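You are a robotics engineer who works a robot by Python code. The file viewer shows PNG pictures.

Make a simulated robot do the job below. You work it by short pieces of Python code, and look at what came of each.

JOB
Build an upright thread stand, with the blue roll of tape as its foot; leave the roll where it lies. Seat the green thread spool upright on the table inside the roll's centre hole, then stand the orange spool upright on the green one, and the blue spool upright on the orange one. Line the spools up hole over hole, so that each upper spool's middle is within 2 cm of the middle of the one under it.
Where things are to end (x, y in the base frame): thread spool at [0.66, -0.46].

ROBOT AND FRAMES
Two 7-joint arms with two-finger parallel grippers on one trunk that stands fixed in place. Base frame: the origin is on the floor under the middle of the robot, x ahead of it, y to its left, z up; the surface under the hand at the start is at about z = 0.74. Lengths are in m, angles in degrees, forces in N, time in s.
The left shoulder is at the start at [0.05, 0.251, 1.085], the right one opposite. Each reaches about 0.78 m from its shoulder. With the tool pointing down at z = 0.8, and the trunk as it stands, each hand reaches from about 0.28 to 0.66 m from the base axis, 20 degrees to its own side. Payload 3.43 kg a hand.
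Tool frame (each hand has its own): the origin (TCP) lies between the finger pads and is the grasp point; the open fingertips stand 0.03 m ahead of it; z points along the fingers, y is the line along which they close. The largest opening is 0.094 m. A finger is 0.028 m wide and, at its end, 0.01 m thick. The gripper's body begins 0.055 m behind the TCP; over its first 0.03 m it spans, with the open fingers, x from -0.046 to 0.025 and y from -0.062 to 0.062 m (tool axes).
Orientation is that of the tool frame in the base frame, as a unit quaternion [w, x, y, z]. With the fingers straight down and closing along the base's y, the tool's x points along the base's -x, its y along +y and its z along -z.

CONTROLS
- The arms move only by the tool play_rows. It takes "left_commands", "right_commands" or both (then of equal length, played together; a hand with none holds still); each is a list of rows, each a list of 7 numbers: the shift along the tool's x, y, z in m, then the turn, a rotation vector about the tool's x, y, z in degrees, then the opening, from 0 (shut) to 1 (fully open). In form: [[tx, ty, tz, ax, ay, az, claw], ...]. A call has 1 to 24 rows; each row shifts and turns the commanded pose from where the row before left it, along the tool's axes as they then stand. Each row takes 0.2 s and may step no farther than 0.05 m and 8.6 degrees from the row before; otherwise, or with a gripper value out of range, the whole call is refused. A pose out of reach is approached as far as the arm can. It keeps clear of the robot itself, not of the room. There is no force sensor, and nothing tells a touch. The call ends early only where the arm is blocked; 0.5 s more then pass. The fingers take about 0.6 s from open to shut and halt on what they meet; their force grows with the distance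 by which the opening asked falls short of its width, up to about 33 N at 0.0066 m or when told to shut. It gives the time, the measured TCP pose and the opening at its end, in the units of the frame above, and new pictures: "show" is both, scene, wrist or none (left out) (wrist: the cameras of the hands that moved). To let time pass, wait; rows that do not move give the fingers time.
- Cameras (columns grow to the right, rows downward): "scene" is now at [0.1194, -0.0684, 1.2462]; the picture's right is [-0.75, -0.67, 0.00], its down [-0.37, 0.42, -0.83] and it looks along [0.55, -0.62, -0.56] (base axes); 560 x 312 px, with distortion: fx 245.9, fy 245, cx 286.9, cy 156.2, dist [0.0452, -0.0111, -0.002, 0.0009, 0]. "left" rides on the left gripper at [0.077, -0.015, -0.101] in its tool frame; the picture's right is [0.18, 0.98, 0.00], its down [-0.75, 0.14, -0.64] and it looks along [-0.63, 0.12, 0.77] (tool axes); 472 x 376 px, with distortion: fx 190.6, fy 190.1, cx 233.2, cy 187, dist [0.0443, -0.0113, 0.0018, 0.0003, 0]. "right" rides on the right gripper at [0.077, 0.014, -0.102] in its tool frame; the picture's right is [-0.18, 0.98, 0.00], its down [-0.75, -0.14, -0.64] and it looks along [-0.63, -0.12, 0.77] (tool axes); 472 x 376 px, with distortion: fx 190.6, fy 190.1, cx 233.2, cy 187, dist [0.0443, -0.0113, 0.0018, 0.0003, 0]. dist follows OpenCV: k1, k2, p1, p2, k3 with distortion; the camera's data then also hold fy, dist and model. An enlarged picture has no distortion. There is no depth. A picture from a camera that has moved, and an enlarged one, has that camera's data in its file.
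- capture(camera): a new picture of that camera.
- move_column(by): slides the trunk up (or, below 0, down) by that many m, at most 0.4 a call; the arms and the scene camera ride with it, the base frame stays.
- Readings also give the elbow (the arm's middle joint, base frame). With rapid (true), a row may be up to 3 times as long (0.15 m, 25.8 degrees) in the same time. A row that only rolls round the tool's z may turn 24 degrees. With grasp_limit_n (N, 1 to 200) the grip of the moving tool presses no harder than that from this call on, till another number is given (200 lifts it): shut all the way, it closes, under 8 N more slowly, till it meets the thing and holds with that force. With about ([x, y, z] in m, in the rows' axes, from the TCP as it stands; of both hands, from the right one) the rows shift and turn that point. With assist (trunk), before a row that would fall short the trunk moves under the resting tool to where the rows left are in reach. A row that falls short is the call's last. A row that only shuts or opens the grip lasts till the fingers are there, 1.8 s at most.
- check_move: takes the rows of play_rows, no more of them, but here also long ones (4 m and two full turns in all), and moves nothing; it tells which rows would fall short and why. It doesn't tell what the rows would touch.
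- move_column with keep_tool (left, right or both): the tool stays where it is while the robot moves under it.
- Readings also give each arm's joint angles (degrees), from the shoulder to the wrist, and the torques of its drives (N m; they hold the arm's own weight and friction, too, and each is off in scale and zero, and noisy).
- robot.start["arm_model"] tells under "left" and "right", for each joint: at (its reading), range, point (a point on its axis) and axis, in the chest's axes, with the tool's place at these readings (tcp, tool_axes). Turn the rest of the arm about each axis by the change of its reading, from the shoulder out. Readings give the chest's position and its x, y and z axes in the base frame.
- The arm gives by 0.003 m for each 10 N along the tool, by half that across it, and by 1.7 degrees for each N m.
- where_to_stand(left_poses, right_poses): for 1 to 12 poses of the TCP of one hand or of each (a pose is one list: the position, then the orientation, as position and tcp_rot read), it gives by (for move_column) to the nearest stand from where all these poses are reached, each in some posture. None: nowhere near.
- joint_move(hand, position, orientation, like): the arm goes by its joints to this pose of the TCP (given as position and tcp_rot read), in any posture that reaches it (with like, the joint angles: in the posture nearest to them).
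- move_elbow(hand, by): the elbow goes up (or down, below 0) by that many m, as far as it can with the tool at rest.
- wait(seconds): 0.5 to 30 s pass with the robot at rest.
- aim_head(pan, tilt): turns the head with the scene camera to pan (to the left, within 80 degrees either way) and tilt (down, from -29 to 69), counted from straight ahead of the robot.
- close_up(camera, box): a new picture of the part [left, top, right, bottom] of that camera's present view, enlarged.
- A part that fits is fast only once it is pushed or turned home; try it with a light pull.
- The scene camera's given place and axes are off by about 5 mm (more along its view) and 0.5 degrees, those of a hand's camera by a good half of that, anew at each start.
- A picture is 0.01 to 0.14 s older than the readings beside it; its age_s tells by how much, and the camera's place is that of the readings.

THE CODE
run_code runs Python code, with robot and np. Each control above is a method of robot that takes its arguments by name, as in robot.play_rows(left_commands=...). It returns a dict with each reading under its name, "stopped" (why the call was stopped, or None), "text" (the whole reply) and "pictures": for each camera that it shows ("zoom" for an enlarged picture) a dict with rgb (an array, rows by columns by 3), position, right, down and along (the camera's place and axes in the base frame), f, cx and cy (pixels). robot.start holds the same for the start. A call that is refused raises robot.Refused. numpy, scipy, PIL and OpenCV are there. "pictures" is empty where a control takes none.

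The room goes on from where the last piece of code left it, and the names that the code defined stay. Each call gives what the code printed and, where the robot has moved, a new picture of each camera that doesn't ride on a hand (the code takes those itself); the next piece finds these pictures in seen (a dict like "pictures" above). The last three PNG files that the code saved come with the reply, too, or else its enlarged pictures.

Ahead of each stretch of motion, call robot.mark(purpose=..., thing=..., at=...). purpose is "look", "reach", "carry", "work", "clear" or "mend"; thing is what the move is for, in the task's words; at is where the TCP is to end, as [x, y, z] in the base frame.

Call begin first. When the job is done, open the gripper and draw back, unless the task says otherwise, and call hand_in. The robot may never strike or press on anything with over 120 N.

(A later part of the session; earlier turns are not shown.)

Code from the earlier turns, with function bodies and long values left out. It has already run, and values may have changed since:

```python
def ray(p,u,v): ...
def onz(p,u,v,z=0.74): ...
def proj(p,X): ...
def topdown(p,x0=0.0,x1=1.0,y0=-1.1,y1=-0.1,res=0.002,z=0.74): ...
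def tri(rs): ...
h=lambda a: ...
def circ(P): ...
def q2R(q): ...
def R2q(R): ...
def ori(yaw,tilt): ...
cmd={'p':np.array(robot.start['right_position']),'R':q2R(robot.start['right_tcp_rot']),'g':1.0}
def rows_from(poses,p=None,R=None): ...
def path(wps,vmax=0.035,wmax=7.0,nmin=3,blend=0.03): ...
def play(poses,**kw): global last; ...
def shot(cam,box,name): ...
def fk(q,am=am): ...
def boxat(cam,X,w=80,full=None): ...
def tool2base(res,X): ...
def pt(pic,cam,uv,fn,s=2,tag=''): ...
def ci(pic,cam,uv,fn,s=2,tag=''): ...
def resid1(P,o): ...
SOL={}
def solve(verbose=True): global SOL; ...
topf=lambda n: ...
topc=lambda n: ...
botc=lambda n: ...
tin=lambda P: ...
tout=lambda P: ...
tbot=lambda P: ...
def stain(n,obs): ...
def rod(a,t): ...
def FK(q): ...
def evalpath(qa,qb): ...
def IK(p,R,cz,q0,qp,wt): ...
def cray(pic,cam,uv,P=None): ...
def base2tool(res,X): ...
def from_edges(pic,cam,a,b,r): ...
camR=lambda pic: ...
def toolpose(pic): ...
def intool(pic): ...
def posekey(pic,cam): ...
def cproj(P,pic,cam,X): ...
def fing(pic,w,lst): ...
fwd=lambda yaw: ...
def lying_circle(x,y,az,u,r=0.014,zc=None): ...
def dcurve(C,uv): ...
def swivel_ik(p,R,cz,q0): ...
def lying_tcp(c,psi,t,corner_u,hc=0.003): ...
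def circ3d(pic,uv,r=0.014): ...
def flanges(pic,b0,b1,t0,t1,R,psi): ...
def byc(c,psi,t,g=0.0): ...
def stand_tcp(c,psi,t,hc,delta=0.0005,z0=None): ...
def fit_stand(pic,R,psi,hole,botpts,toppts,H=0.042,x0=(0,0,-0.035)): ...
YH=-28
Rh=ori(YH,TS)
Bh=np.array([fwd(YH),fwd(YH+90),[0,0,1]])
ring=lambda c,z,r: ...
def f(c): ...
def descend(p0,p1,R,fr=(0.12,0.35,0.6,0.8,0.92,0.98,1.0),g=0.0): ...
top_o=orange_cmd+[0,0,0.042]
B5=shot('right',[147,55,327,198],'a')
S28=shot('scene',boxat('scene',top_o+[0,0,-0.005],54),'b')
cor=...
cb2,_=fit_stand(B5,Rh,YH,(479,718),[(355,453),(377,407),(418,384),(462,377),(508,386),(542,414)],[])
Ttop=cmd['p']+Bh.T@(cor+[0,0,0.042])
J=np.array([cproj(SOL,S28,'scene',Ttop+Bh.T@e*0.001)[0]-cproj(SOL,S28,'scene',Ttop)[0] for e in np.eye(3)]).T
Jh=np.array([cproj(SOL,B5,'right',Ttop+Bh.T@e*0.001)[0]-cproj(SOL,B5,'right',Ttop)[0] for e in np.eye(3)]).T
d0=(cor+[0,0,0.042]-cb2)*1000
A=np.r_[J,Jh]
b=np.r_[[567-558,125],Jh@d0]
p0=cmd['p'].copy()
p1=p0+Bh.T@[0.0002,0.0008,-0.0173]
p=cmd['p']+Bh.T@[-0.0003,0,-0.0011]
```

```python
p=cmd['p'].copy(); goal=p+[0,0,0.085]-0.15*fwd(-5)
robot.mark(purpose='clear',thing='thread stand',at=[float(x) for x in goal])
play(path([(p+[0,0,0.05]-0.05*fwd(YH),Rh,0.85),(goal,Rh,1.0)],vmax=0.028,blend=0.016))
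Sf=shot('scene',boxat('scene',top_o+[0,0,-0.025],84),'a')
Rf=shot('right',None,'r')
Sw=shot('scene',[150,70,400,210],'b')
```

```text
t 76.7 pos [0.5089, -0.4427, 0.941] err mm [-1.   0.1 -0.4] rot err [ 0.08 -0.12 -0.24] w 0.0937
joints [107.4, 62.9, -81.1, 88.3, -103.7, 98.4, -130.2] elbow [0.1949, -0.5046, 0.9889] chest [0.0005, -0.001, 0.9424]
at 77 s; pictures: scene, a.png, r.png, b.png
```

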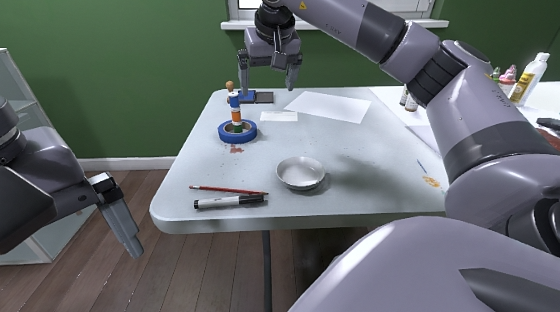

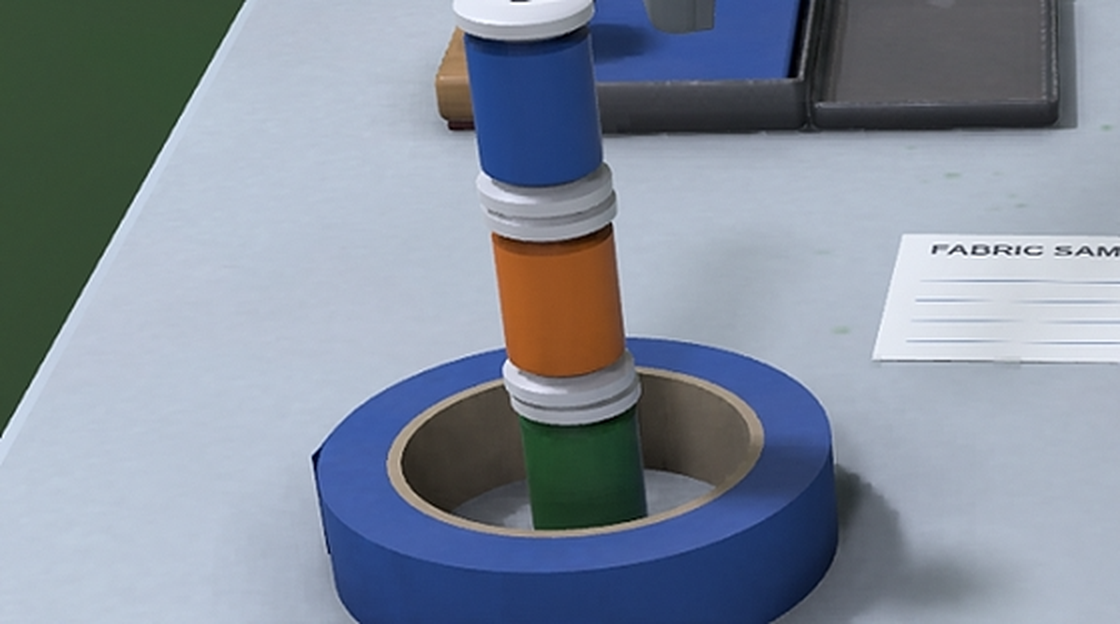

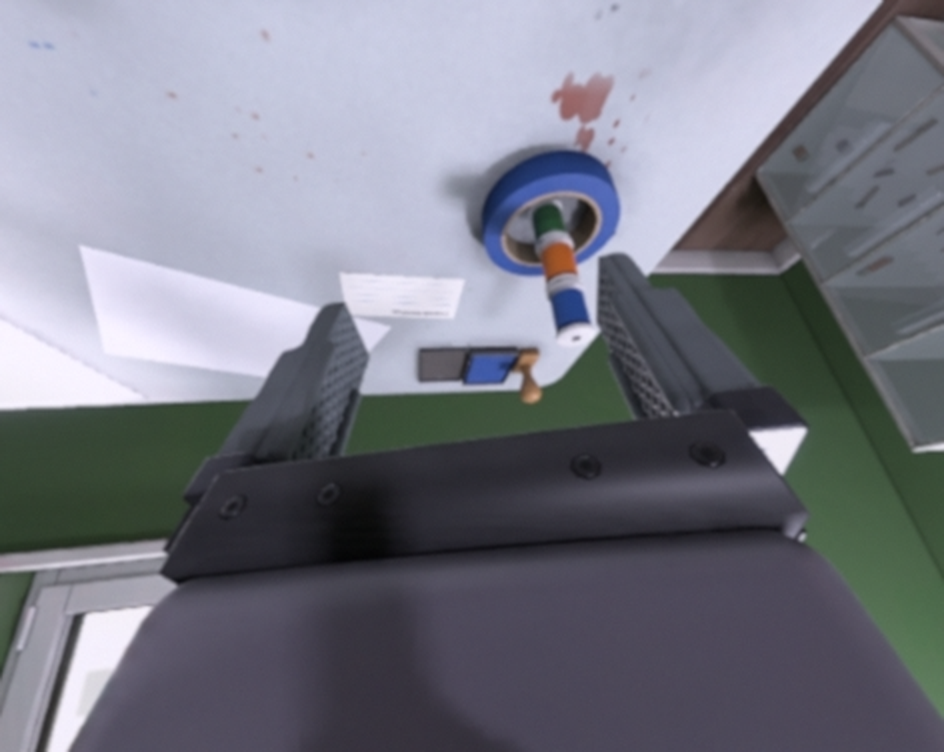

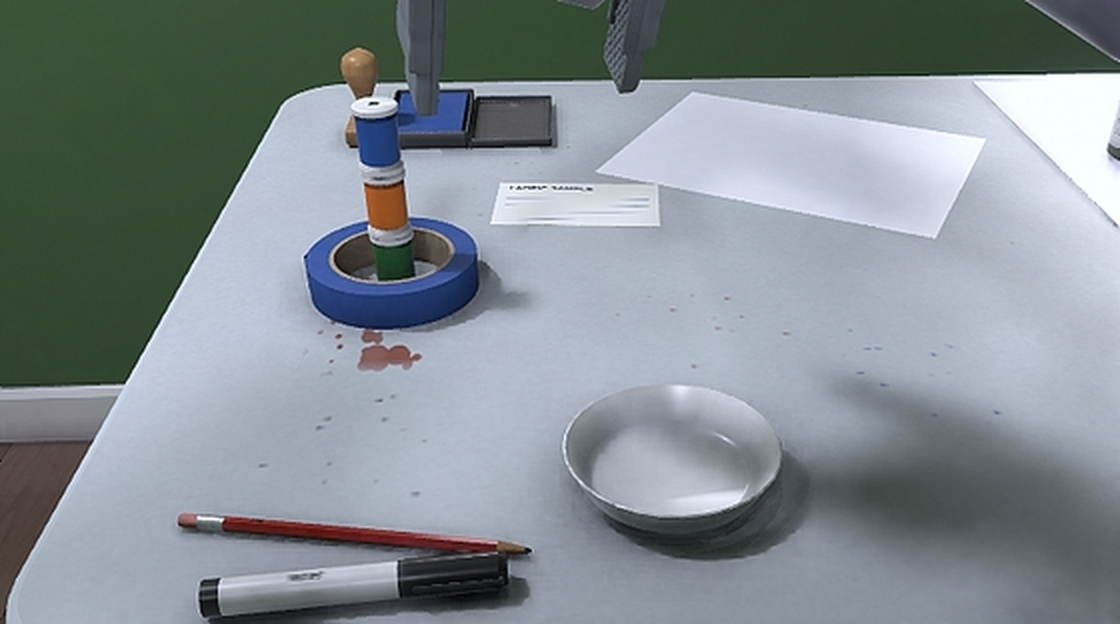

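Request:
hand_in()

```text
Handed in.
```

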